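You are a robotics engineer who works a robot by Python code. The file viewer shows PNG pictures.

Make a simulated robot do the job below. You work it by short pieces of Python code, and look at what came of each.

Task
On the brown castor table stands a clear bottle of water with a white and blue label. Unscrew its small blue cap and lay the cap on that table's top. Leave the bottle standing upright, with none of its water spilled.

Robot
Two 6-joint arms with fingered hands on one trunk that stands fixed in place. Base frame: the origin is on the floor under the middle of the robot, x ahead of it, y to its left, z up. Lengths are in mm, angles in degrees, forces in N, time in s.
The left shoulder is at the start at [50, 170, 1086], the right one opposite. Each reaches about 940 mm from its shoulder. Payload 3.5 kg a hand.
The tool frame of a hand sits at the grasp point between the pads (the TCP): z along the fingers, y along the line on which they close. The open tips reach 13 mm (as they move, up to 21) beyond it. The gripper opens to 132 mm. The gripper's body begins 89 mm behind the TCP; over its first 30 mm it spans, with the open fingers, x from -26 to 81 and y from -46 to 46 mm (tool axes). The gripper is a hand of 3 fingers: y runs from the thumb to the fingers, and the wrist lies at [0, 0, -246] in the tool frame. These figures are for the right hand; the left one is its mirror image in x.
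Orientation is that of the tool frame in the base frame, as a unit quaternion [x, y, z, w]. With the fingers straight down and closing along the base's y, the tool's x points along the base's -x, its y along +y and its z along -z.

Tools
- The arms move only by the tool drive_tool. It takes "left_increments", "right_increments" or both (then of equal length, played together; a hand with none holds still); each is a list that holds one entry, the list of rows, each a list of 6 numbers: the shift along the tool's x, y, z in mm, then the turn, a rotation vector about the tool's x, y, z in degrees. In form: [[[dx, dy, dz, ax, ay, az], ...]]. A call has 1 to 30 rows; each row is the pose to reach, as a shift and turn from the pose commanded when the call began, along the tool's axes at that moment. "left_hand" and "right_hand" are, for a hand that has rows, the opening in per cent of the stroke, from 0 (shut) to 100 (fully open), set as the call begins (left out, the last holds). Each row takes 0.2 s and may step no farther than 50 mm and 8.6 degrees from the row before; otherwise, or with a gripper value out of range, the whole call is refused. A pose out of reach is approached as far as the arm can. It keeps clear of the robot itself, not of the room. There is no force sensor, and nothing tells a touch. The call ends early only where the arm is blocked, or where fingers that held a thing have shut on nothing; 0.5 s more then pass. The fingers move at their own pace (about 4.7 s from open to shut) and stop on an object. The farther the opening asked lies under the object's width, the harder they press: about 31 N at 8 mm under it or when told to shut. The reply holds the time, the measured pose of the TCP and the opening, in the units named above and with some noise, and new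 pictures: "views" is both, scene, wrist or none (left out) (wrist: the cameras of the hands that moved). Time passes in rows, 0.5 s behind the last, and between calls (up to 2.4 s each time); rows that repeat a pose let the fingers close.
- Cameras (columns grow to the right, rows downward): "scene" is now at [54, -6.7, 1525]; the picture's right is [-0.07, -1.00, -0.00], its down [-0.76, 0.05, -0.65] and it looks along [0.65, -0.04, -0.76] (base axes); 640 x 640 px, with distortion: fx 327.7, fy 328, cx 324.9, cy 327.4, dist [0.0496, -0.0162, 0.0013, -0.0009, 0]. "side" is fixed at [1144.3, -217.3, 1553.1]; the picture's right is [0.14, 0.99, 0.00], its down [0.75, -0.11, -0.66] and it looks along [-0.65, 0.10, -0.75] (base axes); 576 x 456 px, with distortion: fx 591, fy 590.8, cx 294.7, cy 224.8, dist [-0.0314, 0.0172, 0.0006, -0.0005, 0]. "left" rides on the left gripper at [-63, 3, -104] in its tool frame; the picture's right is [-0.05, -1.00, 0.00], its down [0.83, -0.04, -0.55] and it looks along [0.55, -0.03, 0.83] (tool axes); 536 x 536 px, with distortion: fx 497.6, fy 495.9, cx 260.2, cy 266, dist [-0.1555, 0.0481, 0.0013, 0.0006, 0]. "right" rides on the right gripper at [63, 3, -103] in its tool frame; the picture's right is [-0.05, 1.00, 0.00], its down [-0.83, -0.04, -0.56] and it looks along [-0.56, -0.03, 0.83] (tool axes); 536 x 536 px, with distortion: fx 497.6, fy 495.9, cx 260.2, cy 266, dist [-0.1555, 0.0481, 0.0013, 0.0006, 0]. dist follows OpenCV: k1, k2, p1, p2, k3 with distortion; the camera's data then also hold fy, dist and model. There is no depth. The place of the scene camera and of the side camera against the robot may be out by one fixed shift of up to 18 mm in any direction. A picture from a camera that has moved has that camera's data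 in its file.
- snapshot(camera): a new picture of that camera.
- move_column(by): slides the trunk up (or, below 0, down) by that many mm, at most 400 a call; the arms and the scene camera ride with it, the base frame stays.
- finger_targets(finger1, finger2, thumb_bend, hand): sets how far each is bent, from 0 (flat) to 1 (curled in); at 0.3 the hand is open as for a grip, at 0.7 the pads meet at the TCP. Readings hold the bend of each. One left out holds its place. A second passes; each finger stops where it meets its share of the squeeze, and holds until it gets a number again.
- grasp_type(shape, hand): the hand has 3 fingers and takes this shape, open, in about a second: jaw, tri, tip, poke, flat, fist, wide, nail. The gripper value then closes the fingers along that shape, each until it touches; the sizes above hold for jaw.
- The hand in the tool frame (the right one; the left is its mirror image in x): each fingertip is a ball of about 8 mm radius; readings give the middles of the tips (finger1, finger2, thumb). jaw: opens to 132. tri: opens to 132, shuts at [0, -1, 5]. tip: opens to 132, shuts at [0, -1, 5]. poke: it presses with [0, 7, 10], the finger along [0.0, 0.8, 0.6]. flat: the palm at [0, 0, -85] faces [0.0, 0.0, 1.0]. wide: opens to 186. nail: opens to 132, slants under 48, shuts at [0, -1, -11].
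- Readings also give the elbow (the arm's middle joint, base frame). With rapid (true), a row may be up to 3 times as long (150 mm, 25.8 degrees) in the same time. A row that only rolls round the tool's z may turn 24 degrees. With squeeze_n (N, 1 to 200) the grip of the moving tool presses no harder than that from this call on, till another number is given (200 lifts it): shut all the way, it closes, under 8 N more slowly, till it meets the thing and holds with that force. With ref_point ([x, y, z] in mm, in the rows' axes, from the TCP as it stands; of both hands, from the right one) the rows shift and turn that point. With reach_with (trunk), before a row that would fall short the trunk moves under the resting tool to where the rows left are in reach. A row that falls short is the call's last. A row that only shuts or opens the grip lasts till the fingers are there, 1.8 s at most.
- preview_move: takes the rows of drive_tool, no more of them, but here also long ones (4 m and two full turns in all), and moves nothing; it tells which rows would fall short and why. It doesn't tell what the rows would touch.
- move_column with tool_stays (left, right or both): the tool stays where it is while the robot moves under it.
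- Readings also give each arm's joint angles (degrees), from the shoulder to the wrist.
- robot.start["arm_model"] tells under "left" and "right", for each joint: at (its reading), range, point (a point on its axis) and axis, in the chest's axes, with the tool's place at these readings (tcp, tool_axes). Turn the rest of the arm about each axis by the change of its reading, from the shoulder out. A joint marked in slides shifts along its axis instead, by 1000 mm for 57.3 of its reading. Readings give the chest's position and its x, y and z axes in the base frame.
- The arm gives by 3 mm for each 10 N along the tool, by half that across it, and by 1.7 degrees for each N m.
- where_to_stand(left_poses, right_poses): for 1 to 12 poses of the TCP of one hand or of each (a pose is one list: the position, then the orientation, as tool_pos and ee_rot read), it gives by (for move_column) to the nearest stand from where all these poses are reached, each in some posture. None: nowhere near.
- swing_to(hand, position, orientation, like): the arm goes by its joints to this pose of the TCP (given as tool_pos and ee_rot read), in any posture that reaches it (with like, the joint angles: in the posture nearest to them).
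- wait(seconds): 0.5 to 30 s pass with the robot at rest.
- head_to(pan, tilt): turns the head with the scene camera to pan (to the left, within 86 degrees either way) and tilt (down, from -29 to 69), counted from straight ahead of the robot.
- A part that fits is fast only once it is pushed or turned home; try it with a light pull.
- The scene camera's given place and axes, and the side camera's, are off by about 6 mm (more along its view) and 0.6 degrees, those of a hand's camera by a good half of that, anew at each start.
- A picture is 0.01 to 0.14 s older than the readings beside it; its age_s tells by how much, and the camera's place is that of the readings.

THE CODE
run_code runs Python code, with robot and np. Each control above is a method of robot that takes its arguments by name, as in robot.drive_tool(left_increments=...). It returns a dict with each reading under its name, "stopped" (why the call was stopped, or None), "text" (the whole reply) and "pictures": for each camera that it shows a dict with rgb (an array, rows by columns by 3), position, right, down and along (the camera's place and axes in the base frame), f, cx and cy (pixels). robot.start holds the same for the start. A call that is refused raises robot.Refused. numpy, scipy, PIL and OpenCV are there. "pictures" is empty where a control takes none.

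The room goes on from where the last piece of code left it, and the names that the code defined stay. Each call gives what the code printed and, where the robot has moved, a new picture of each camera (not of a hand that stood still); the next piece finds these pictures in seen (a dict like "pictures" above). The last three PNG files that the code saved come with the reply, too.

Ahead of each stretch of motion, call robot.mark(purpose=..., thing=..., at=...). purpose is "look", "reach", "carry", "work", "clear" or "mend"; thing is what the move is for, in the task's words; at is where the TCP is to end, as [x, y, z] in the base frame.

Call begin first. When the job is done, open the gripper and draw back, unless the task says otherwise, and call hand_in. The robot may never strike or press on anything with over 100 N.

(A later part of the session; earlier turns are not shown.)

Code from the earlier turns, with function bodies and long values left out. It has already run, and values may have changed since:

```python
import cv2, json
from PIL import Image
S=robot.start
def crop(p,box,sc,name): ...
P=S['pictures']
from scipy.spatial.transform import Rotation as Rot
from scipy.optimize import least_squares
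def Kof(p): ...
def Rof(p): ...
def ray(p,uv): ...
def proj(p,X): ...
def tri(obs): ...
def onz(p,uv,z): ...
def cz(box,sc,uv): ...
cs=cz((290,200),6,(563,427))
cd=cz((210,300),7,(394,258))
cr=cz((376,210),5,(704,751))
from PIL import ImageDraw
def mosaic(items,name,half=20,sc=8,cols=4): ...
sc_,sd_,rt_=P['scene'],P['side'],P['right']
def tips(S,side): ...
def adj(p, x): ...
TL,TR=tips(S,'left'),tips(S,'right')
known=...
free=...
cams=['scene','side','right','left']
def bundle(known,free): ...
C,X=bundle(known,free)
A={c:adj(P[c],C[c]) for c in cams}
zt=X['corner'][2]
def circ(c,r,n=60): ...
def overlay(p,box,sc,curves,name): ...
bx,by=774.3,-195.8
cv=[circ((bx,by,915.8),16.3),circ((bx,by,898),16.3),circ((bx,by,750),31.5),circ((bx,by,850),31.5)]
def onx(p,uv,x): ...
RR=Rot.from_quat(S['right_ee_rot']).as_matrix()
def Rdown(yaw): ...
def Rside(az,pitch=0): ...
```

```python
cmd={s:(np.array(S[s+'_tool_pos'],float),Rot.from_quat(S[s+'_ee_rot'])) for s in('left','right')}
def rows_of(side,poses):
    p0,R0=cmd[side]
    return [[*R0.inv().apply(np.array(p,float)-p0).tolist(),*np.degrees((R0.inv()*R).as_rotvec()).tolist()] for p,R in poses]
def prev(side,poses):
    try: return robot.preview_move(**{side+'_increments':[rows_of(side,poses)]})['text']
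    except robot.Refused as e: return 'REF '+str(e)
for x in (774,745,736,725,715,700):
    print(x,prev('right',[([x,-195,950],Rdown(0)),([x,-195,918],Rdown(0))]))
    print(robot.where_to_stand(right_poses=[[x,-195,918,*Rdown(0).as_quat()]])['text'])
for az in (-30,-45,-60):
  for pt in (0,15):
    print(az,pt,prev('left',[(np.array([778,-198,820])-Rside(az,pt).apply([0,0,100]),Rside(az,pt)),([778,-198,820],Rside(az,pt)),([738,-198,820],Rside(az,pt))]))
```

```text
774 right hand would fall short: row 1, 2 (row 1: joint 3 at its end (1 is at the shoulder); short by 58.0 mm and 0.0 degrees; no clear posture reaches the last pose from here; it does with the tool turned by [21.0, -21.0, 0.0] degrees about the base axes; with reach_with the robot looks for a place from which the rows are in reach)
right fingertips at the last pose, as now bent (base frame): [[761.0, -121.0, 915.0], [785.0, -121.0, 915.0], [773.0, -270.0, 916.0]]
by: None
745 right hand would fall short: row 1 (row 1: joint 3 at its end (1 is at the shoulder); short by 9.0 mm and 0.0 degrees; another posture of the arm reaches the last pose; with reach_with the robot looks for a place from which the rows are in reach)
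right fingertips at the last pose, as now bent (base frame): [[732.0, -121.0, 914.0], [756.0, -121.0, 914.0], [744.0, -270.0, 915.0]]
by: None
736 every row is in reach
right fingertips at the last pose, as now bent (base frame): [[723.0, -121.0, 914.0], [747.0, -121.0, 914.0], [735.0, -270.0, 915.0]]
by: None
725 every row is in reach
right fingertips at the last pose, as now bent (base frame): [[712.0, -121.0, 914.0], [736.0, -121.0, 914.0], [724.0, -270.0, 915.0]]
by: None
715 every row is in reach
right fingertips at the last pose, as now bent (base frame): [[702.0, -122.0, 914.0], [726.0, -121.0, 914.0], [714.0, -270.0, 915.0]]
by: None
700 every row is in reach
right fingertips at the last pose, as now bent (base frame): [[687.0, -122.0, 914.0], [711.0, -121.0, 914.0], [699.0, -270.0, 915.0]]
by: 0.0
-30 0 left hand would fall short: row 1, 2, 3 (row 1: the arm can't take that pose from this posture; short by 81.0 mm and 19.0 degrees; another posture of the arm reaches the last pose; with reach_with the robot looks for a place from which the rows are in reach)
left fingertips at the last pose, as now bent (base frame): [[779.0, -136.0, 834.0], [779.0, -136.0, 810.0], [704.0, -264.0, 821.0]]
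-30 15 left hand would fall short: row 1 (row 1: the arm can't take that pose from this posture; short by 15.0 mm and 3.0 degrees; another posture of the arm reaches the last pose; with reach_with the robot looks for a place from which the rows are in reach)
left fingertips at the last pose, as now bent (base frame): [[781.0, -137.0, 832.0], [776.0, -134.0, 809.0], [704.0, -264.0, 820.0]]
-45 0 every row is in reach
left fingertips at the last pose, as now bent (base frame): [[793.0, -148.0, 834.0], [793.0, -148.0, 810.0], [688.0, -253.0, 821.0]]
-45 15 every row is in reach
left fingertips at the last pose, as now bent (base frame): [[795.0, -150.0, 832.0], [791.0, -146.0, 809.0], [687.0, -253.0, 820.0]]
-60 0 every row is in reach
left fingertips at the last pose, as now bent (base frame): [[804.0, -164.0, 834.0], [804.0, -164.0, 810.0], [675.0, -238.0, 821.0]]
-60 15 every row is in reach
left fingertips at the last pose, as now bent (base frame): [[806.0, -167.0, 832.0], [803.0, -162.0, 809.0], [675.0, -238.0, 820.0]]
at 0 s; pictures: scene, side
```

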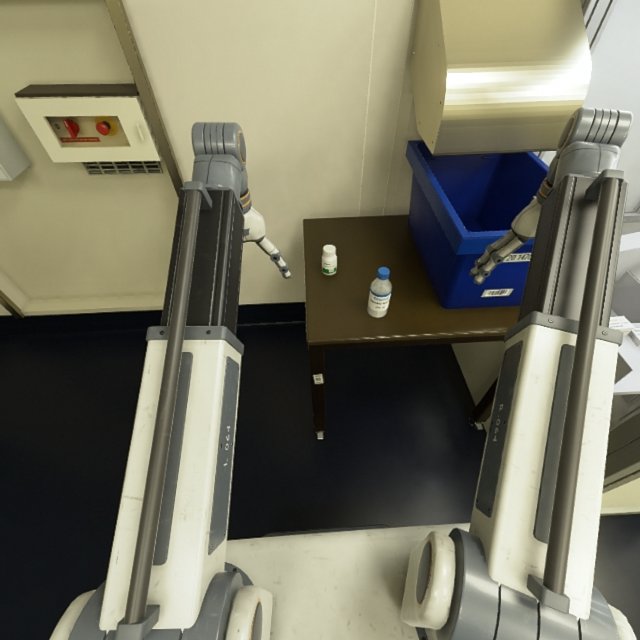

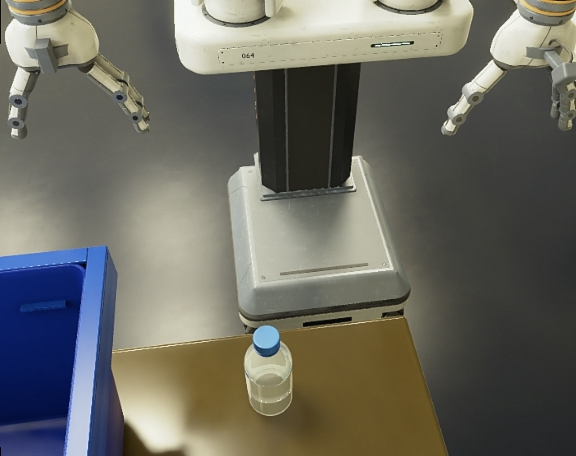

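```python
from scipy.spatial.transform import Slerp
AM=S['arm_model'];chest=np.array(S['chest position']);CA=np.array(S['chest axes']).T
def fk(side,q):
    m=AM[side];R=np.eye(3);t=np.zeros(3)
    for i in range(7):
        a=np.array(m['axis'][i]);d=q[i]-m['at'][i]
        if np.linalg.norm(a)<.5: continue
        a/=np.linalg.norm(a)
        if m['slides'][i]: t=t+R@a*d*1000/57.3
        else:
            Ri=Rot.from_rotvec(a*np.radians(d)).as_matrix();p=np.array(m['point'][i]);t=t+R@(p-Ri@p);R=R@Ri
    return chest+CA@(R@m['tcp']+t),Rot.from_matrix(CA@R@np.array(m['tool_axes']).T)
def ik(side,p,R,q0):
    def f(q):
        a,b=fk(side,q);return np.r_[a-p,200*(b*R.inv()).as_rotvec(),1e-3*(q-q0)]
    return least_squares(f,np.array(q0,float)).x
def joints(side,poses,q0):
    q=np.array(q0,float)
    for p,R in poses:
        q=ik(side,np.array(p),R,q);print(np.round(p),q.round(1),'wrist',(p+R.apply([0,0,-246])).round())
def ease(n,a=.25):
    t=(np.arange(n)+.5)/n;v=np.minimum(1,np.minimum(t,1-t)/a);s=np.cumsum(v);return s/s[-1]
def bez(pts,s):
    pts=[np.array(p,float) for p in pts]
    while len(pts)>1: pts=[a*(1-s)+b*s for a,b in zip(pts,pts[1:])]
    return pts[0]
def steps(side,poses):
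    L=[cmd[side]]+list(poses)
    return max(np.linalg.norm(np.array(a[0])-b[0]) for a,b in zip(L,L[1:])),max(np.degrees((a[1].inv()*b[1]).magnitude()) for a,b in zip(L,L[1:]))
B=np.array([774.3,-195.8,820.])
RL=Rside(-52);dL=RL.apply([0,0,1])
pre=B-dL*85
p0,R0=cmd['left'];sl=Slerp([0,1],Rot.concatenate([R0,RL]))
pathL=[(bez([p0,p0+[25,-50,-110],pre-dL*70+[0,0,15],pre],s),sl(s)) for s in ease(18)]
print(steps('left',pathL));joints('left',pathL+[(B+dL*6,RL),(B+dL*6+[-43,0,0],RL),(B-dL*100+[-43,0,0],RL),(B-dL*250+[-43,0,60],RL)],S['left_joint angles'])
print(prev('left',pathL+[(B+dL*6,RL),(B+dL*6+[-43,0,0],RL),(B-dL*100+[-43,0,0],RL),(B-dL*250+[-43,0,60],RL)]))
```

```text
(np.float64(33.94335013496021), np.float64(7.46024860294013))
[ 598.  137. 1071.] [  -3.3  112.9   -0.     9.9    0.3 -112.4   93. ] wrist [ 596.  139. 1317.]
[ 600.  133. 1063.] [  -3.3  112.4   -0.     9.4    1.3 -109.8   92.3] wrist [ 589.  139. 1308.]
[ 604.  126. 1049.] [  -3.3  111.4   -0.     8.5    2.9 -105.3   91.2] wrist [ 578.  139. 1293.]
[ 609.  114. 1030.] [ -3.5 109.7  -0.    7.2   5.2 -98.8  89.4] wrist [ 564.  138. 1270.]
[ 616.   96. 1005.] [ -3.9 106.9  -0.    5.8   8.3 -89.9  86.7] wrist [ 548.  136. 1237.]
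[625.  75. 980.] [ -4.5 103.5  -0.    4.5  11.6 -80.5  83.4] wrist [ 534.  132. 1202.]
[634.  53. 956.] [ -5.3  99.3  -0.    3.5  15.6 -70.7  79.1] wrist [ 523.  126. 1164.]
[643.  30. 933.] [ -6.1  94.6  -0.    2.8  20.6 -60.7  73.4] wrist [ 516.  120. 1124.]
[653.   7. 911.] [ -7.1  89.6  -0.    2.5  27.3 -51.   65.6] wrist [ 511.  113. 1082.]
[663. -17. 891.] [ -8.   84.4  -0.    2.6  37.  -42.2  54.6] wrist [ 510.  105. 1040.]
[673. -40. 872.] [ -8.9  79.4  -0.    3.2  50.9 -35.5  39.1] wrist [513.  97. 998.]
[684. -63. 856.] [ -9.7  74.8  -0.    4.1  68.8 -32.   19.4] wrist [518.  89. 957.]
[694. -83. 842.] [-10.4  70.8  -0.    5.4  87.3 -32.5  -1.1] wrist [528.  82. 917.]
[ 704. -102.  831.] [-11.   67.5  -0.    6.9 102.2 -36.3 -18.2] wrist [540.  75. 879.]
[ 712. -115.  825.] [-11.2  65.4  -0.    8.2 110.5 -40.7 -28.2] wrist [552.  70. 852.]
[ 718. -123.  822.] [-11.3  64.2  -0.    9.1 114.8 -44.3 -33.8] wrist [562.  67. 834.]
[ 721. -127.  820.] [-11.4  63.6  -0.    9.7 117.  -46.5 -36.7] wrist [568.  66. 823.]
[ 722. -129.  820.] [-11.4  63.4  -0.    9.9 117.6 -47.3 -37.6] wrist [571.  65. 820.]
[ 778. -201.  820.] [-17.   66.2  -0.   13.7 120.  -41.4 -37.6] wrist [627.  -7. 820.]
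[ 735. -201.  820.] [-18.3  64.6  -0.   11.5 122.7 -41.2 -40.5] wrist [584.  -7. 820.]
[ 670. -117.  820.] [-11.2  60.8  -0.    7.2 119.5 -48.6 -40.5] wrist [518.  77. 820.]
[577.   1. 880.] [  3.9  61.3  -0.    0.5 108.  -60.5 -33.5] wrist [426. 195. 880.]
every row is in reach
left fingertips at the last pose, as now bent (base frame): [[638.0, 43.0, 893.0], [638.0, 43.0, 869.0], [520.0, -48.0, 881.0]]
at 0 s; pictures: scene, side
```

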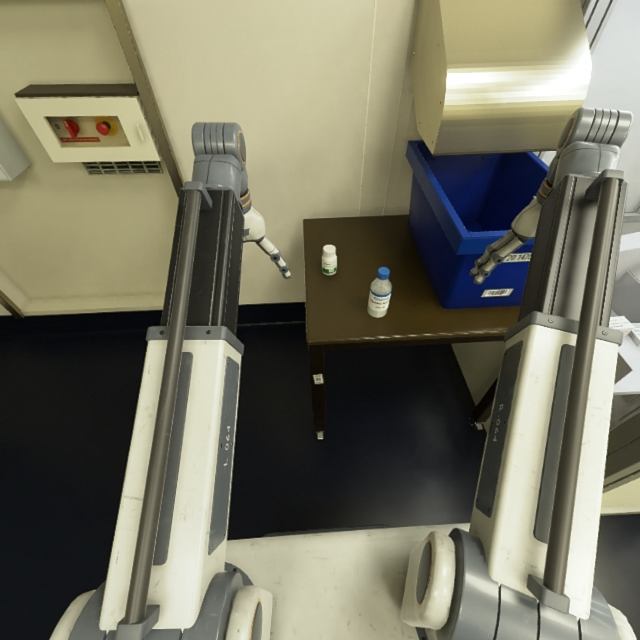

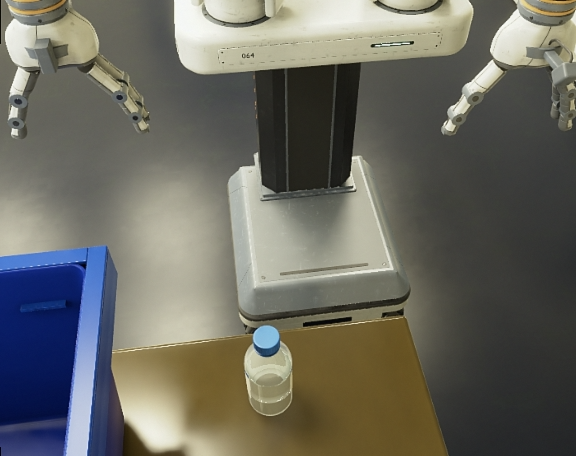

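```python
def go(side,poses,hand=None,**kw):
    global last
    a={side+'_increments':[rows_of(side,poses)]}
    if hand is not None: a[side+'_hand']=hand
    r=robot.drive_tool(**a,**kw);last=r
    if r['stopped'] is None: cmd[side]=(np.array(poses[-1][0],float),poses[-1][1])
    else: cmd[side]=(np.array(r[side+'_tool_pos'],float),Rot.from_quat(r[side+'_ee_rot']))
    print(r['stopped']);print(r['text'])
    print('err',(np.array(r[side+'_tool_pos'])-poses[-1][0]).round(1),np.degrees((Rot.from_quat(r[side+'_ee_rot'])*poses[-1][1].inv()).as_rotvec()).round(2))
    return r
pathL=[(bez([p0,p0+[25,-50,-110],pre-dL*70+[0,0,15],pre],s),sl(s)) for s in ease(19)]
robot.mark(purpose='reach',thing='bottle of water',at=(B+dL*3).round().tolist())
r1=go('left',pathL,hand=76)
```

```text
None
time_s: 4.8
left_tool_pos: [721.5, -128.0, 820.1]
left_ee_rot: [0.31, 0.635, -0.308, 0.637]
left_opening: 99.5
left_shape: jaw
left_bend: [0.4, 0.4, 0.41]
left_fingertips: [[-11.7, 58.1, 5.5], [12.2, 58.6, 6.0], [0.5, -58.3, 3.8]]
left_joint angles: [-11.4, 63.3, 0.0, 9.8, 118.0, -47.1, -38.0]
left_elbow: [479.4, 80.2, 866.4]
right_tool_pos: [548.1, -392.1, 1089.1]
right_ee_rot: [0.001, 1.0, 0.0, -0.001]
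right_opening: 132.0
right_shape: jaw
right_bend: [0.3, 0.3, 0.3]
right_fingertips: [[11.3, 74.1, 4.4], [-11.7, 73.3, 4.2], [0.4, -75.2, 3.6]]
right_joint angles: [24.1, 114.7, 0.0, 10.3, 0.0, -114.7, -114.1]
right_elbow: [462.8, -354.9, 1293.5]
left joints allow a turn about the tool's z of: [130.0, -210.0]
trunk travel left (down, up): [-571.0, 139.0]
chest position: [1.4, -0.5, 1085.3]
chest axes: [[1.0, 0.0, -0.0009], [0.0, 1.0, 0.0005], [0.0009, -0.0005, 1.0]]
head pan, tilt: [-3.9, 49.6]
err [-0.5  0.8  0.1] [ 0.07 -0.22  0.17]
at 5 s; pictures: scene, left, side
```

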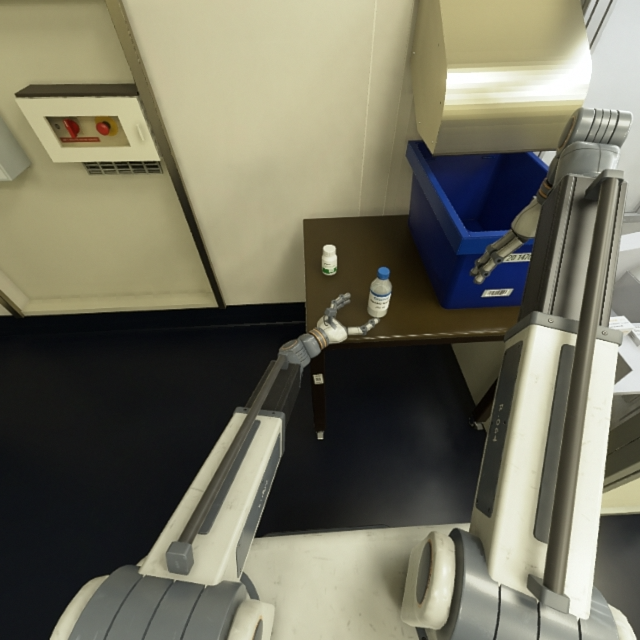

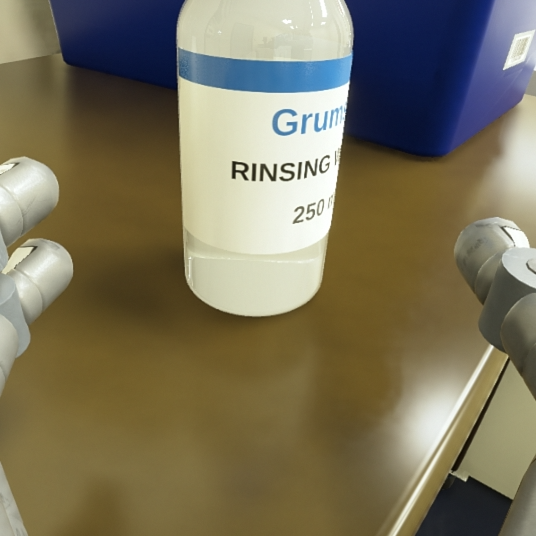

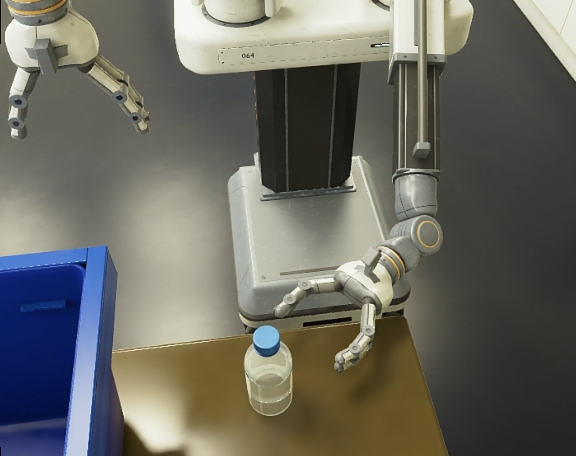

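```python
P1=dict(seen)
def ball(p,c,r=8,n=30):
    d=c-p['position'];d/=np.linalg.norm(d);a=np.cross(d,[0,0,1.]);a/=np.linalg.norm(a);b=np.cross(d,a);t=np.linspace(0,2*np.pi,n)
    return c+r*(np.outer(np.cos(t),a)+np.outer(np.sin(t),b))
cv=[circ((bx,by,915.8),16.3),circ((bx,by,898),16.3),circ((bx,by,756),32),circ((bx,by,850),32)]
T=tips(r1,'left')
overlay(P1['left'],(0,0,536,536),2,cv+[ball(P1['left'],t) for t in T],'a.png')
q=adj(P1['side'],C['side']);overlay(q,(230,240,410,420),6,cv+[ball(q,t) for t in T],'b.png')
q=adj(P1['scene'],C['scene']);overlay(q,(300,255,410,355),9,cv+[ball(q,t) for t in T],'c.png')
```

```text
at 5 s; pictures: a.png, b.png, c.png
```

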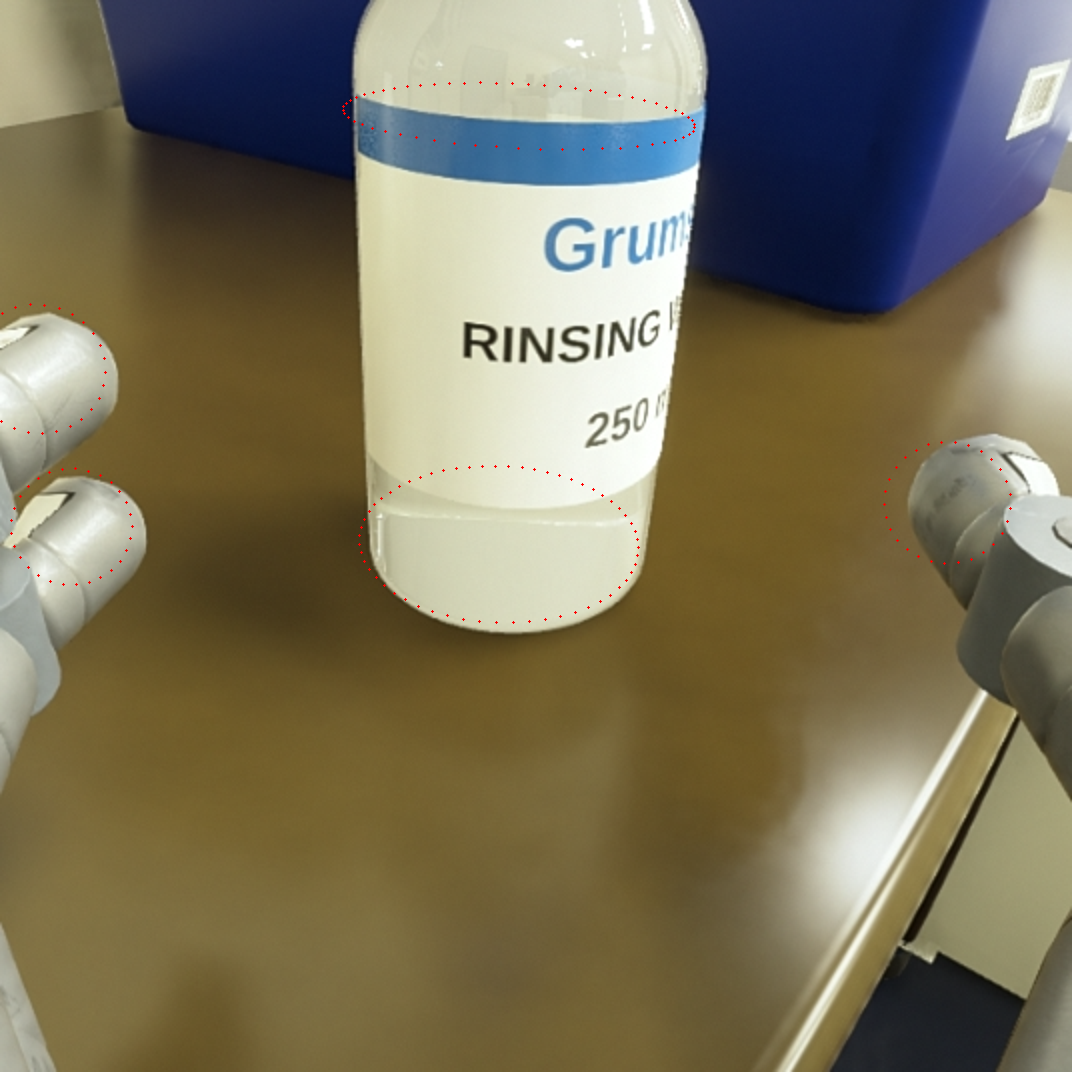

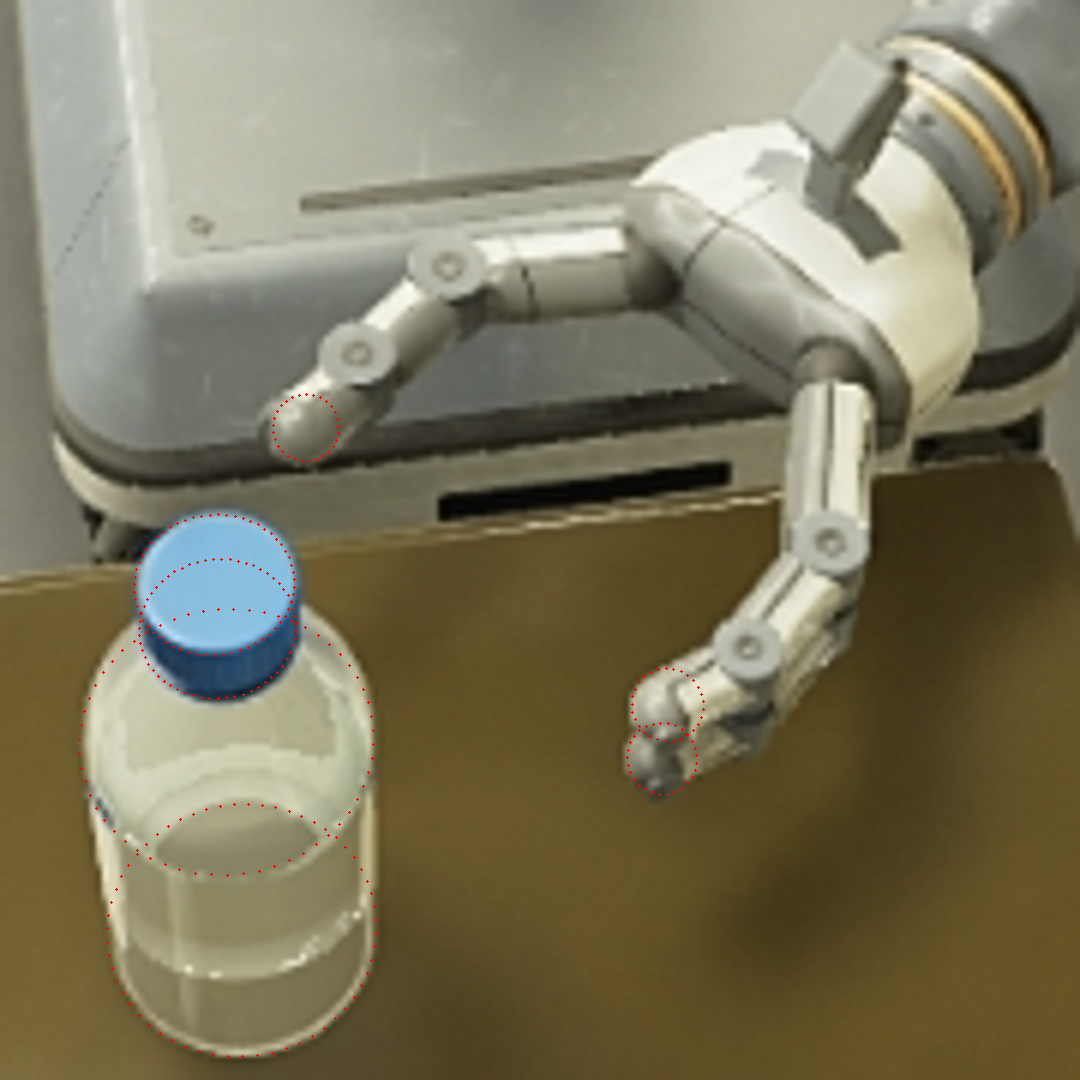

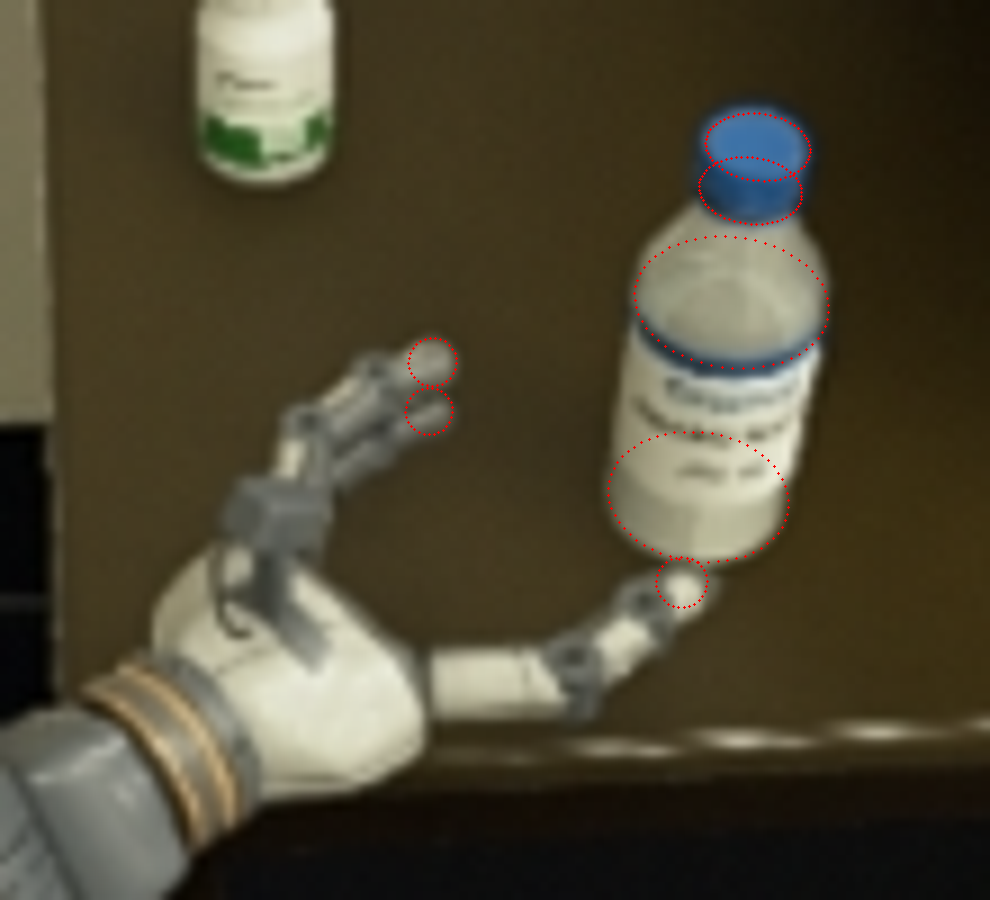

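```python
q=adj(P1['side'],C['side']);Rl=Rot.from_quat(r1['left_ee_rot'])
for n,uv,z in [('th base',(650,268),820),('th mid',(447,265),830),('th dist',(356,353),829),('th tip',(303,428),820),('f base',(838,368),832),('f mid',(830,542),842),('f dist',(746,648),841),('f tip',(662,700),832),('palm',(730,325),820)]:
    print(n,Rl.inv().apply(onz(q,cz((230,240),6,uv),z)-r1['left_tool_pos']).round(1))
```

```text
th base [ -0.1 -28.8 -89.1]
th mid [-10.2 -61.5 -49.4]
th dist [ -9.1 -60.1 -15.6]
th tip [ -0.1 -58.6   4.6]
f base [-11.9  28.6 -91.3]
f mid [-21.7  61.  -47.1]
f dist [-20.7  64.3 -13.4]
f tip [-11.7  56.4   5.4]
palm [ -0.   -3.1 -89.7]
at 5 s; pictures: none, as the robot has not moved
```

```python
def line(side,p1,n,R1=None,a=.3):
    p0,R0=cmd[side];R1=R0 if R1 is None else R1;sl=Slerp([0,1],Rot.concatenate([R0,R1]))
    return [(p0+(np.array(p1)-p0)*s,sl(min(s,1))) for s in ease(n,a)]
GL=B+dL*2
robot.mark(purpose='reach',thing='bottle of water',at=GL.round().tolist())
go('left',line('left',GL,6))
r2=go('left',[cmd['left']],hand=0)
```

```text
None
time_s: 6.3
left_tool_pos: [775.1, -195.5, 821.3]
left_ee_rot: [0.31, 0.635, -0.309, 0.636]
left_opening: 99.5
left_shape: jaw
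left_bend: [0.4, 0.4, 0.41]
left_fingertips: [[-11.7, 58.1, 5.5], [12.2, 58.6, 6.0], [0.5, -58.3, 3.8]]
left_joint angles: [-16.8, 66.2, 0.0, 13.3, 120.1, -41.6, -37.8]
left_elbow: [535.6, 23.4, 862.6]
right_tool_pos: [548.2, -392.2, 1089.0]
right_ee_rot: [0.001, 1.0, 0.0, -0.001]
right_opening: 132.0
right_shape: jaw
right_bend: [0.3, 0.3, 0.3]
right_fingertips: [[11.3, 74.1, 4.4], [-11.7, 73.3, 4.2], [0.4, -75.2, 3.6]]
right_joint angles: [24.1, 114.7, 0.0, 10.3, 0.0, -114.7, -114.1]
right_elbow: [462.8, -354.9, 1293.5]
left joints allow a turn about the tool's z of: [130.0, -210.0]
trunk travel left (down, up): [-571.0, 139.0]
chest position: [1.5, -0.6, 1085.3]
chest axes: [[1.0, 0.0, -0.0011], [0.0, 1.0, 0.0006], [0.0011, -0.0006, 1.0]]
head pan, tilt: [-3.9, 49.6]
err [-0.4  1.9  1.3] [ 0.04 -0.11  0.07]
None
time_s: 9.2
left_tool_pos: [775.1, -195.2, 821.3]
left_ee_rot: [0.308, 0.636, -0.307, 0.637]
left_opening: 52.5
left_shape: jaw
left_bend: [0.54, 0.54, 0.53]
left_fingertips: [[-11.8, 34.9, 5.4], [12.0, 33.8, 5.3], [0.7, -35.6, 4.3]]
left_joint angles: [-16.7, 66.2, 0.0, 13.3, 120.1, -41.6, -37.8]
left_elbow: [535.6, 23.4, 862.6]
right_tool_pos: [548.2, -392.3, 1089.0]
right_ee_rot: [0.001, 1.0, 0.001, -0.001]
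right_opening: 132.0
right_shape: jaw
right_bend: [0.3, 0.3, 0.3]
right_fingertips: [[11.3, 74.1, 4.4], [-11.7, 73.3, 4.2], [0.4, -75.2, 3.6]]
right_joint angles: [24.1, 114.7, 0.0, 10.3, 0.0, -114.7, -114.1]
right_elbow: [462.8, -354.9, 1293.5]
left joints allow a turn about the tool's z of: [130.0, -210.0]
trunk travel left (down, up): [-571.0, 139.0]
chest position: [1.6, -0.7, 1085.3]
chest axes: [[1.0, 0.0, -0.0011], [0.0, 1.0, 0.0006], [0.0011, -0.0006, 1.0]]
head pan, tilt: [-3.9, 49.6]
err [-0.4  2.2  1.3] [ 0.04 -0.11  0.43]
at 9 s; pictures: scene, left, side
```

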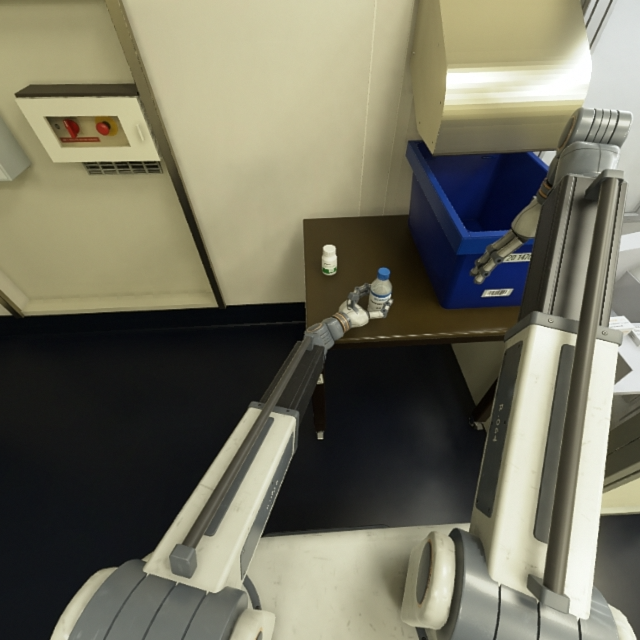

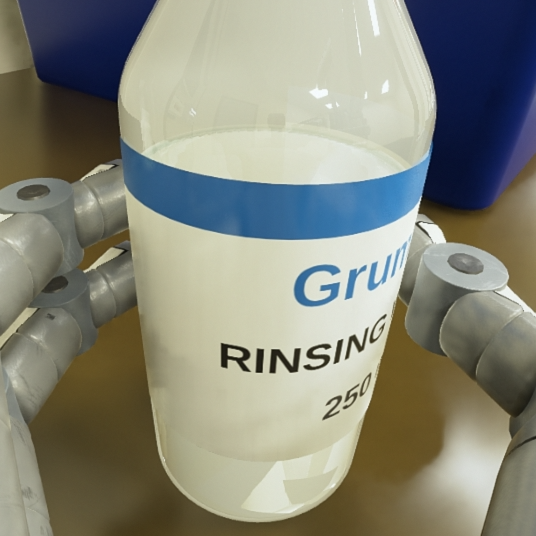

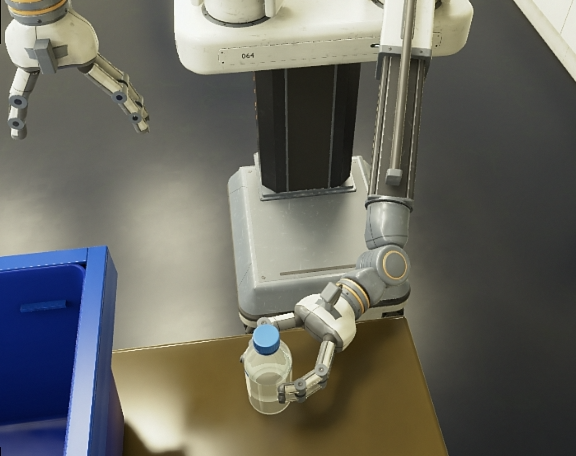

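```python
P2=dict(seen);T=tips(r2,'left')
overlay(P2['left'],(0,0,536,536),2,cv+[ball(P2['left'],t) for t in T],'a.png')
q=adj(P2['side'],C['side']);overlay(q,(220,280,370,430),7,cv+[ball(q,t) for t in T],'b.png')
q=adj(P2['scene'],C['scene']);overlay(q,(320,255,410,345),10,cv+[ball(q,t) for t in T],'c.png')
```

```text
at 9 s; pictures: a.png, b.png, c.png
```

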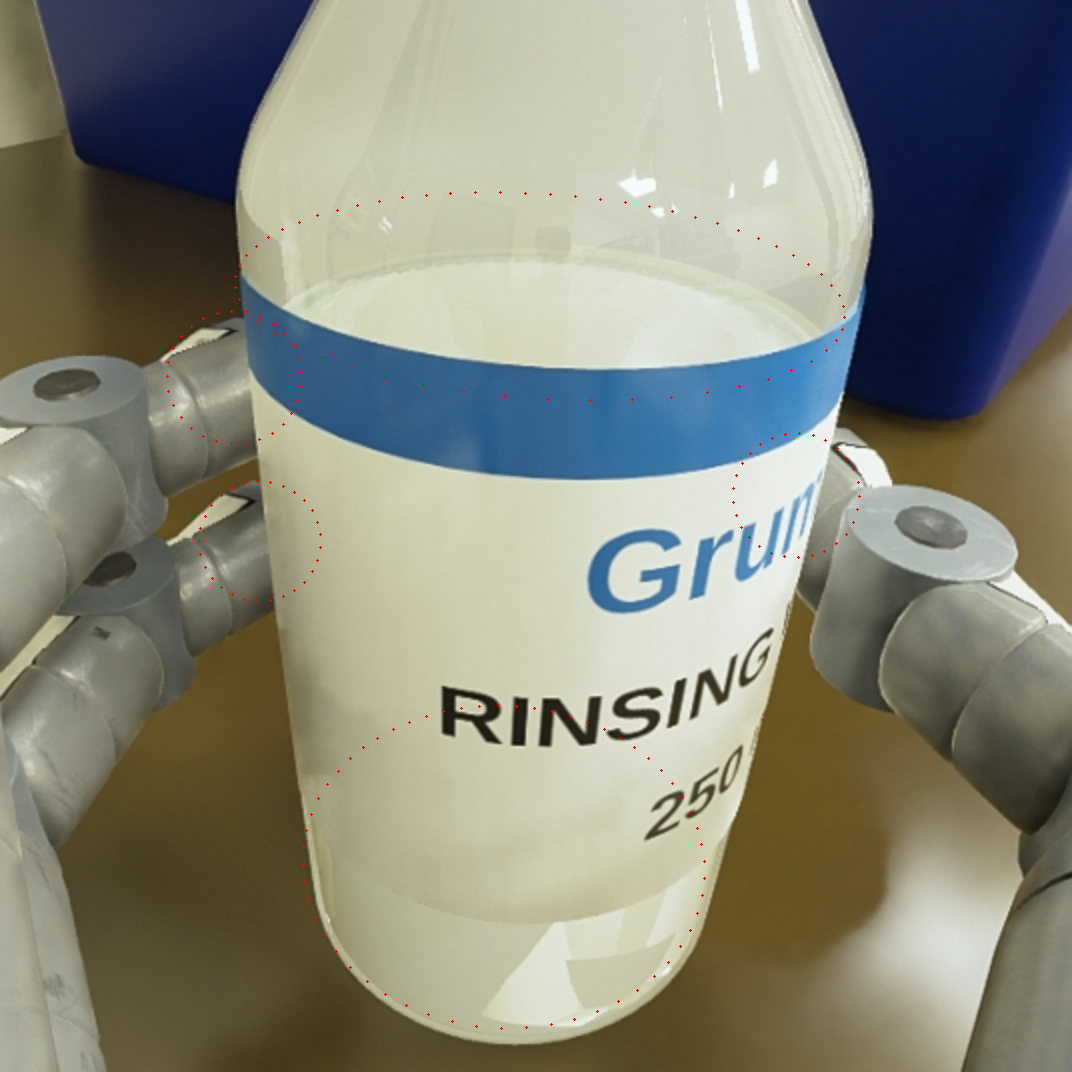

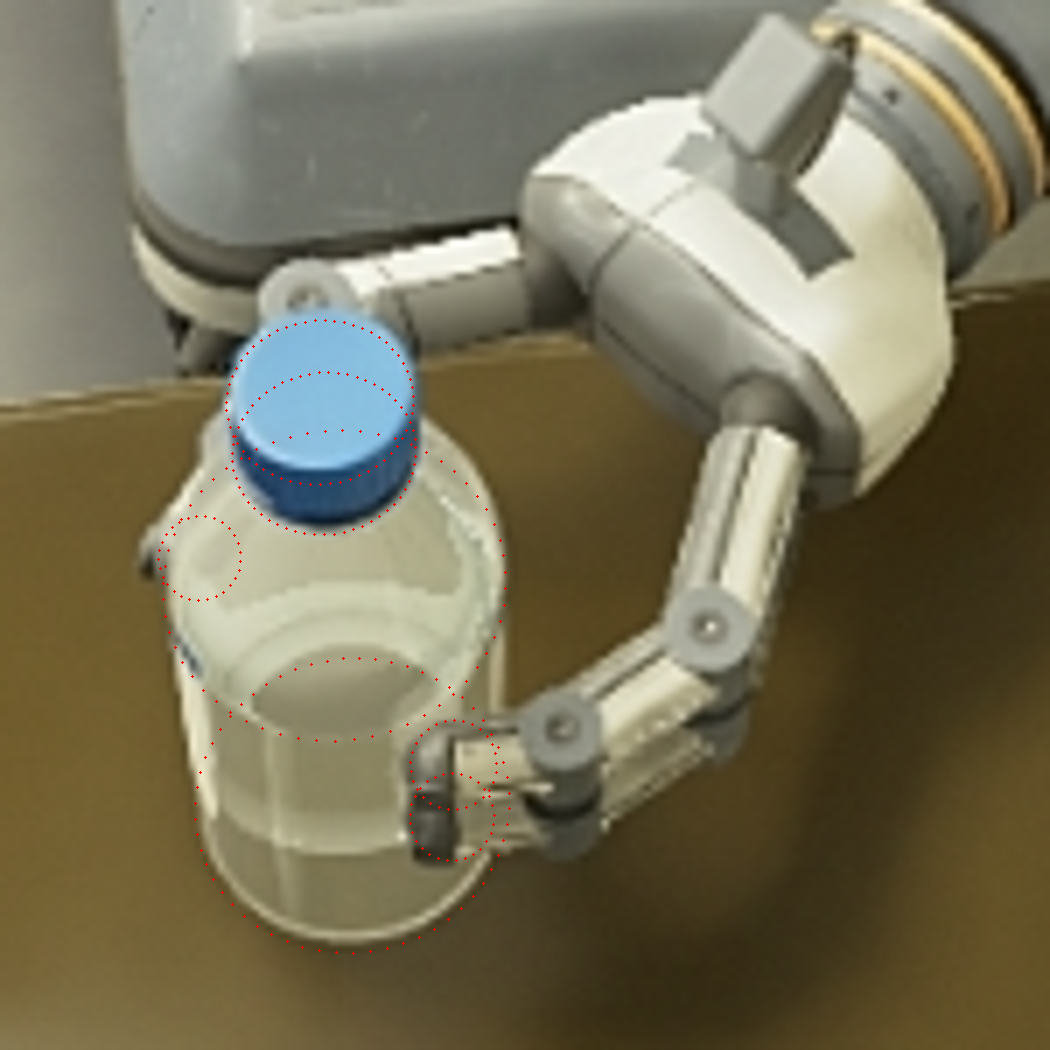

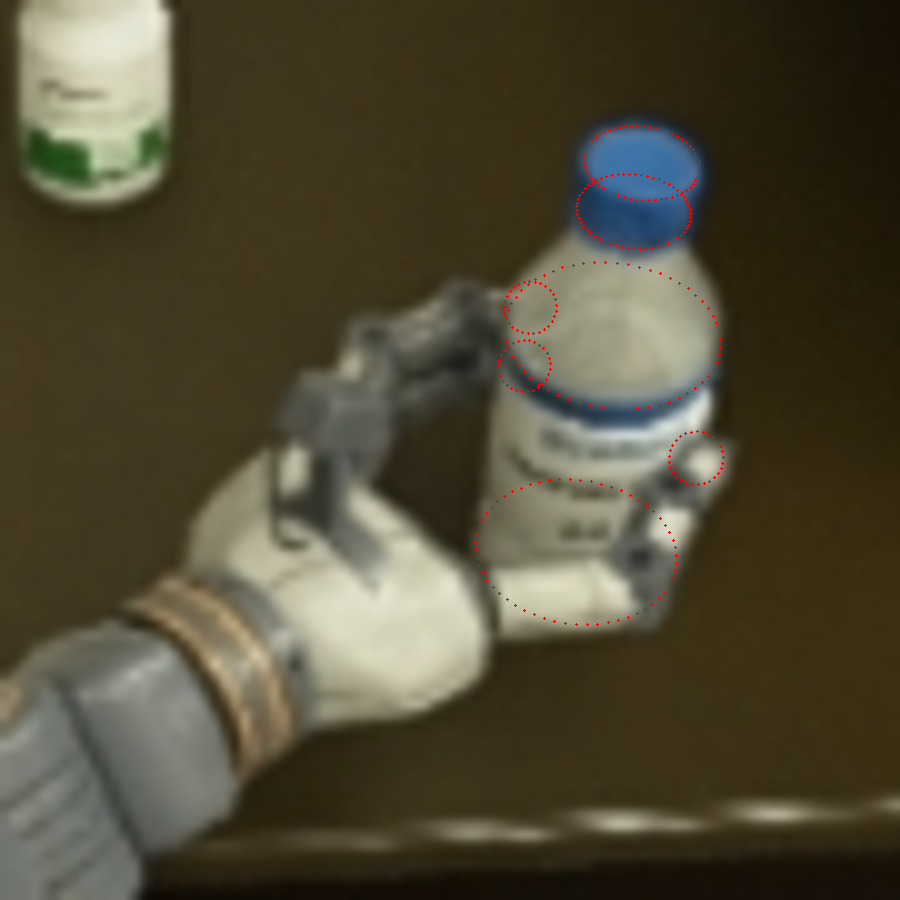

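```python
GL2=GL+[-40,4,0]
robot.mark(purpose='carry',thing='bottle of water',at=GL2.round().tolist())
path=[(bez([GL,GL+[0,0,13],GL2+[0,0,13],GL2],s),RL) for s in ease(9,.35)]
r3=go('left',path)
```

```text
None
time_s: 11.3
left_tool_pos: [734.9, -192.2, 820.0]
left_ee_rot: [0.31, 0.635, -0.309, 0.637]
left_opening: 52.2
left_shape: jaw
left_bend: [0.54, 0.54, 0.53]
left_fingertips: [[-11.8, 34.9, 5.4], [12.0, 33.8, 5.3], [0.7, -35.6, 4.3]]
left_joint angles: [-17.5, 64.7, 0.0, 11.3, 122.3, -41.8, -40.4]
left_elbow: [494.5, 29.3, 866.4]
right_tool_pos: [548.3, -392.2, 1089.0]
right_ee_rot: [0.001, 1.0, 0.0, -0.001]
right_opening: 132.0
right_shape: jaw
right_bend: [0.3, 0.3, 0.3]
right_fingertips: [[11.3, 74.1, 4.4], [-11.7, 73.3, 4.2], [0.4, -75.2, 3.6]]
right_joint angles: [24.1, 114.7, 0.0, 10.3, 0.0, -114.7, -114.1]
right_elbow: [462.8, -354.9, 1293.5]
left joints allow a turn about the tool's z of: [130.0, -210.0]
trunk travel left (down, up): [-571.0, 139.0]
chest position: [1.6, -0.6, 1085.3]
chest axes: [[1.0, 0.0, -0.0011], [0.0, 1.0, 0.0006], [0.0011, -0.0006, 1.0]]
head pan, tilt: [-3.9, 49.6]
err [-0.6  1.2  0. ] [ 0.   -0.18  0.1 ]
at 11 s; pictures: scene, left, side
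```

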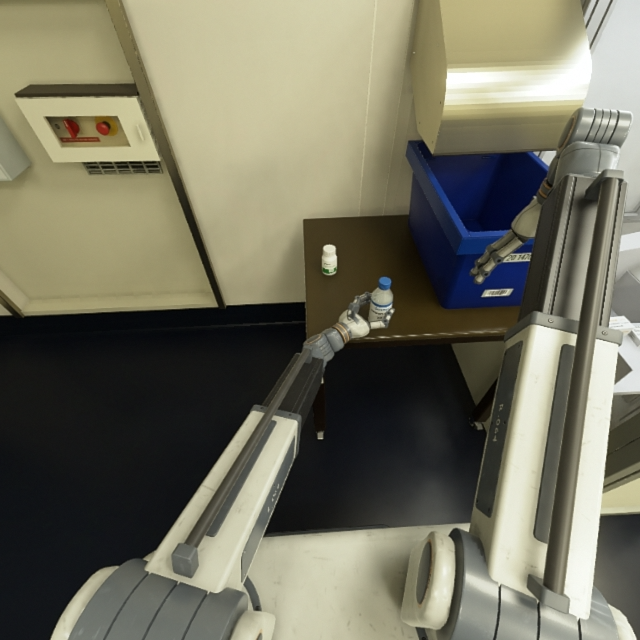

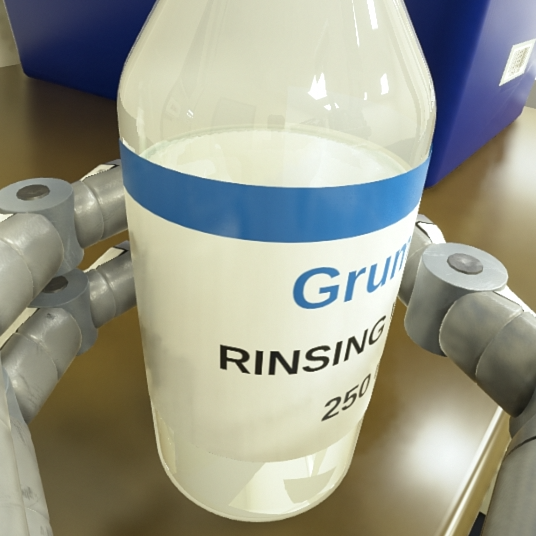

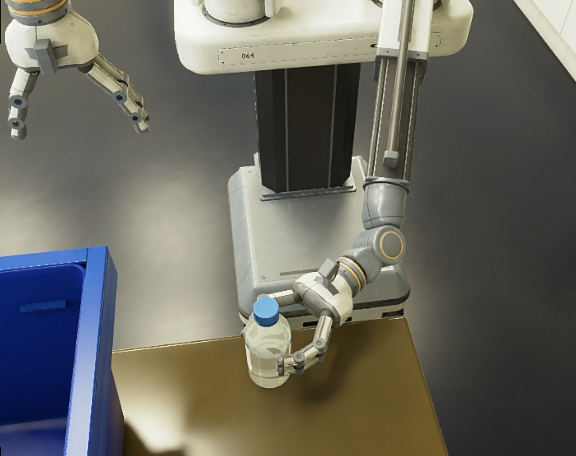

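```python
P3=dict(seen)
def capblob(p,uv,h=25,thr=None):
    u,v=map(int,uv);im=cv2.resize(p['rgb'][v-h:v+h,u-h:u+h],None,fx=4,fy=4,interpolation=cv2.INTER_CUBIC).astype(int)
    m=(im[...,2]-im[...,0]>35)&(im[...,1]>thr)
    n,l,st,ce=cv2.connectedComponentsWithStats(m.astype('uint8'));k=1+np.argmax(st[1:,4])
    return cz((u-h,v-h),4,ce[k]),st[k,2:4]/4
for PP,a,b in[(P,(384,271),(266,337)),(P2,(384,271),(266,337)),(P3,(385,281),(266,308))]:
    u1=capblob(PP['scene'],a,12,95);u2=capblob(PP['side'],b,20,150);print(u1,u2)
    qa,qb=adj(PP['scene'],C['scene']),adj(PP['side'],C['side'])
    print(tri([(qa,u1[0]),(qb,u2[0])]),onz(qb,u2[0],916))
CAP=np.array([732.,-192.3,916.])
def rows_yaw(pos,yaws,yaw0):
    # yaw: CCW seen from above; unwrapped roll about the tool's z
    p0,R0=cmd['right'];out=[]
    for p,y in zip(pos,yaws):
        rv=np.degrees((R0.inv()*Rdown(y)).as_rotvec());want=-(y-yaw0)
        if abs(rv[2]-want)>90:
            n=np.linalg.norm(rv);rv=rv/n*(n-360)
        out.append([*R0.inv().apply(np.array(p)-p0).tolist(),*rv.tolist()])
    return out
p0=cmd['right'][0];preR=CAP+[0,0,40];Y0=-255.
ss=ease(22,.25)
pos=[bez([p0,[590,-270,1075],[715,-192,1025],preR],s) for s in ss];yw=[Y0*s for s in ss]
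rowsR=rows_yaw(pos,yw,0)
joints('right',[(p,Rdown(y)) for p,y in zip(pos,yw)],S['right_joint angles'])
print(min(np.linalg.norm(p[:2]-[719,-357]) for p in pos))
print(robot.preview_move(right_increments=[rowsR])['text'])
```

```text
((np.float64(383.5449123661149), np.float64(270.6839094449854)), array([10.75,  7.75])) ((np.float64(265.6659115317492), np.float64(336.4918277621157)), array([25.5 , 22.75]))
(array([ 774.2, -195.2,  916.5]), [0.2, 0.2]) [ 773.9 -195.3  916. ]
((np.float64(383.7622646184341), np.float64(271.12896432111)), array([11. ,  7.5])) ((np.float64(265.41602271200105), np.float64(335.10870514715765)), array([25.75, 22.75]))
(array([ 772.2, -195.4,  916.5]), [0.0, 0.0]) [ 771.9 -195.4  916. ]
((np.float64(385.03708791208794), np.float64(280.9491758241758)), array([11.5, 10. ])) ((np.float64(265.3027538278579), np.float64(307.05843986918387)), array([25.5 , 21.25]))
(array([ 731.5, -191.4,  916.2]), [0.3, 0.3]) [ 731.5 -191.2  916. ]
[ 549. -390. 1089.] [  23.8  114.6    0.    10.3    0.  -114.6 -112.4] wrist [ 549. -390. 1335.]
[ 551. -384. 1088.] [  23.1  114.5   -0.    10.2    0.  -114.5 -107.5] wrist [ 551. -384. 1334.]
[ 555. -374. 1087.] [  22.   114.4   -0.    10.2    0.  -114.4  -99.4] wrist [ 555. -374. 1333.]
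[ 561. -361. 1085.] [  20.5  114.2   -0.    10.2    0.  -114.2  -88.1] wrist [ 561. -361. 1331.]
[ 570. -344. 1081.] [  18.5  113.8    0.    10.2    0.  -113.8  -73.5] wrist [ 570. -344. 1327.]
[ 581. -325. 1077.] [  16.3  113.2    0.    10.4    0.  -113.2  -55.8] wrist [ 581. -325. 1323.]
[ 594. -307. 1071.] [  14.1  112.5    0.    10.7    0.  -112.5  -38.3] wrist [ 594. -307. 1317.]
[ 607. -290. 1065.] [  12.1  111.6    0.    11.     0.  -111.6  -20.9] wrist [ 607. -290. 1311.]
[ 621. -274. 1059.] [  10.3  110.7    0.    11.5    0.  -110.7   -3.7] wrist [ 621. -274. 1305.]
[ 635. -260. 1051.] [   8.7  109.7    0.    11.9    0.  -109.7   13.4] wrist [ 635. -260. 1297.]
[ 649. -246. 1043.] [   7.2  108.6    0.    12.4    0.  -108.6   30.3] wrist [ 649. -246. 1289.]
[ 663. -234. 1035.] [   6.   107.6    0.    13.     0.  -107.6   46.9] wrist [ 663. -234. 1281.]
[ 677. -224. 1025.] [   4.9  106.5    0.    13.5    0.  -106.5   63.4] wrist [ 677. -224. 1271.]
[ 689. -215. 1016.] [   4.   105.4    0.    14.     0.  -105.4   79.7] wrist [ 689. -215. 1262.]
[ 701. -207. 1005.] [   3.2  104.3    0.    14.4    0.  -104.3   95.9] wrist [ 701. -207. 1251.]
[ 711. -201.  995.] [   2.7  103.2    0.    14.8    0.  -103.2  111.9] wrist [ 711. -201. 1241.]
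[ 719. -197.  983.] [   2.3  102.1    0.    15.2    0.  -102.1  127.7] wrist [ 719. -197. 1229.]
[ 725. -194.  974.] [   2.   101.2    0.    15.4    0.  -101.2  140.6] wrist [ 725. -194. 1220.]
[ 729. -193.  966.] [   1.9  100.6    0.    15.5    0.  -100.6  150.5] wrist [ 729. -193. 1212.]
[ 731. -192.  961.] [   1.9  100.1    0.    15.5    0.  -100.1  157.5] wrist [ 731. -192. 1207.]
[ 732. -192.  957.] [  1.9  99.8   0.   15.6   0.  -99.8 161.7] wrist [ 732. -192. 1203.]
[ 732. -192.  956.] [  1.9  99.7  -0.   15.6   0.  -99.7 163.1] wrist [ 732. -192. 1202.]
128.23784620798523
every row is in reach
right fingertips at the last pose, as now bent (base frame): [[662.0, -224.0, 952.0], [656.0, -200.0, 952.0], [803.0, -173.0, 954.0]]
at 11 s; pictures: scene, side
```

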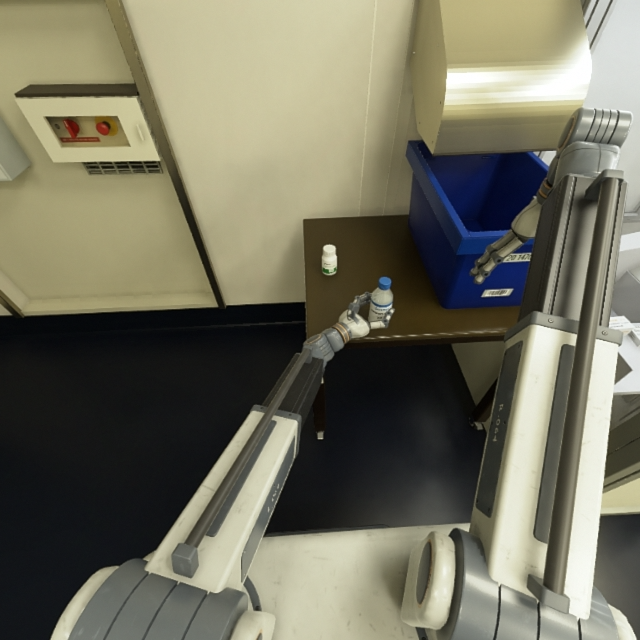

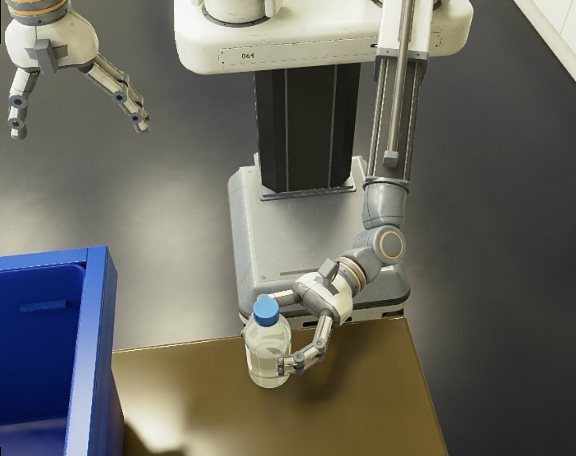

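```python
CAP=np.array([731.5,-191.6,916.]);preR=CAP+[0,0,36]
pos=[bez([p0,[585,-260,1075],[712,-190,1025],preR],s) for s in ss]
yawR=0.
def goR(pos,yaws,hand=None,**kw):
    global yawR,last
    a={'right_increments':[rows_yaw(pos,yaws,yawR)]}
    if hand is not None:a['right_hand']=hand
    r=robot.drive_tool(**a,**kw);last=r
    if r['stopped'] is None: yawR=yaws[-1];cmd['right']=(np.array(pos[-1],float),Rdown(yawR))
    print('stopped',r['stopped']);print(r['text'])
    print('err',(np.array(r['right_tool_pos'])-pos[-1]).round(1),np.degrees((Rot.from_quat(r['right_ee_rot'])*Rdown(yaws[-1]).inv()).as_rotvec()).round(2))
    return r
robot.mark(purpose='reach',thing='small blue cap',at=[731.5,-191.6,913])
r4=goR(pos,yw,hand=42,rapid=True)
```

```text
stopped None
time_s: 16.6
left_tool_pos: [735.0, -192.0, 819.9]
left_ee_rot: [0.31, 0.635, -0.309, 0.636]
left_opening: 52.2
left_shape: jaw
left_bend: [0.54, 0.54, 0.53]
left_fingertips: [[-11.8, 34.9, 5.4], [12.0, 33.8, 5.3], [0.7, -35.6, 4.3]]
left_joint angles: [-17.5, 64.7, 0.0, 11.3, 122.3, -41.7, -40.3]
left_elbow: [494.5, 29.3, 866.4]
right_tool_pos: [730.5, -191.0, 953.9]
right_ee_rot: [0.794, -0.608, -0.001, 0.002]
right_opening: 54.7
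right_shape: jaw
right_bend: [0.53, 0.53, 0.53]
right_fingertips: [[12.0, 35.2, 5.9], [-12.1, 35.6, 5.5], [0.1, -37.9, 3.8]]
right_joint angles: [1.7, 99.6, 0.0, 15.5, -0.1, -99.8, 163.1]
right_elbow: [629.3, -185.0, 1183.9]
right joints allow a turn about the tool's z of: [10.0, -330.0]
trunk travel left (down, up): [-571.0, 139.0]
chest position: [1.7, -0.3, 1085.3]
chest axes: [[1.0, 0.0, -0.0012], [0.0, 1.0, 0.0003], [0.0012, -0.0003, 1.0]]
head pan, tilt: [-3.9, 49.6]
err [-1.   0.6  1.9] [-0.11  0.23  0.11]
at 17 s; pictures: scene, right, left, side
```

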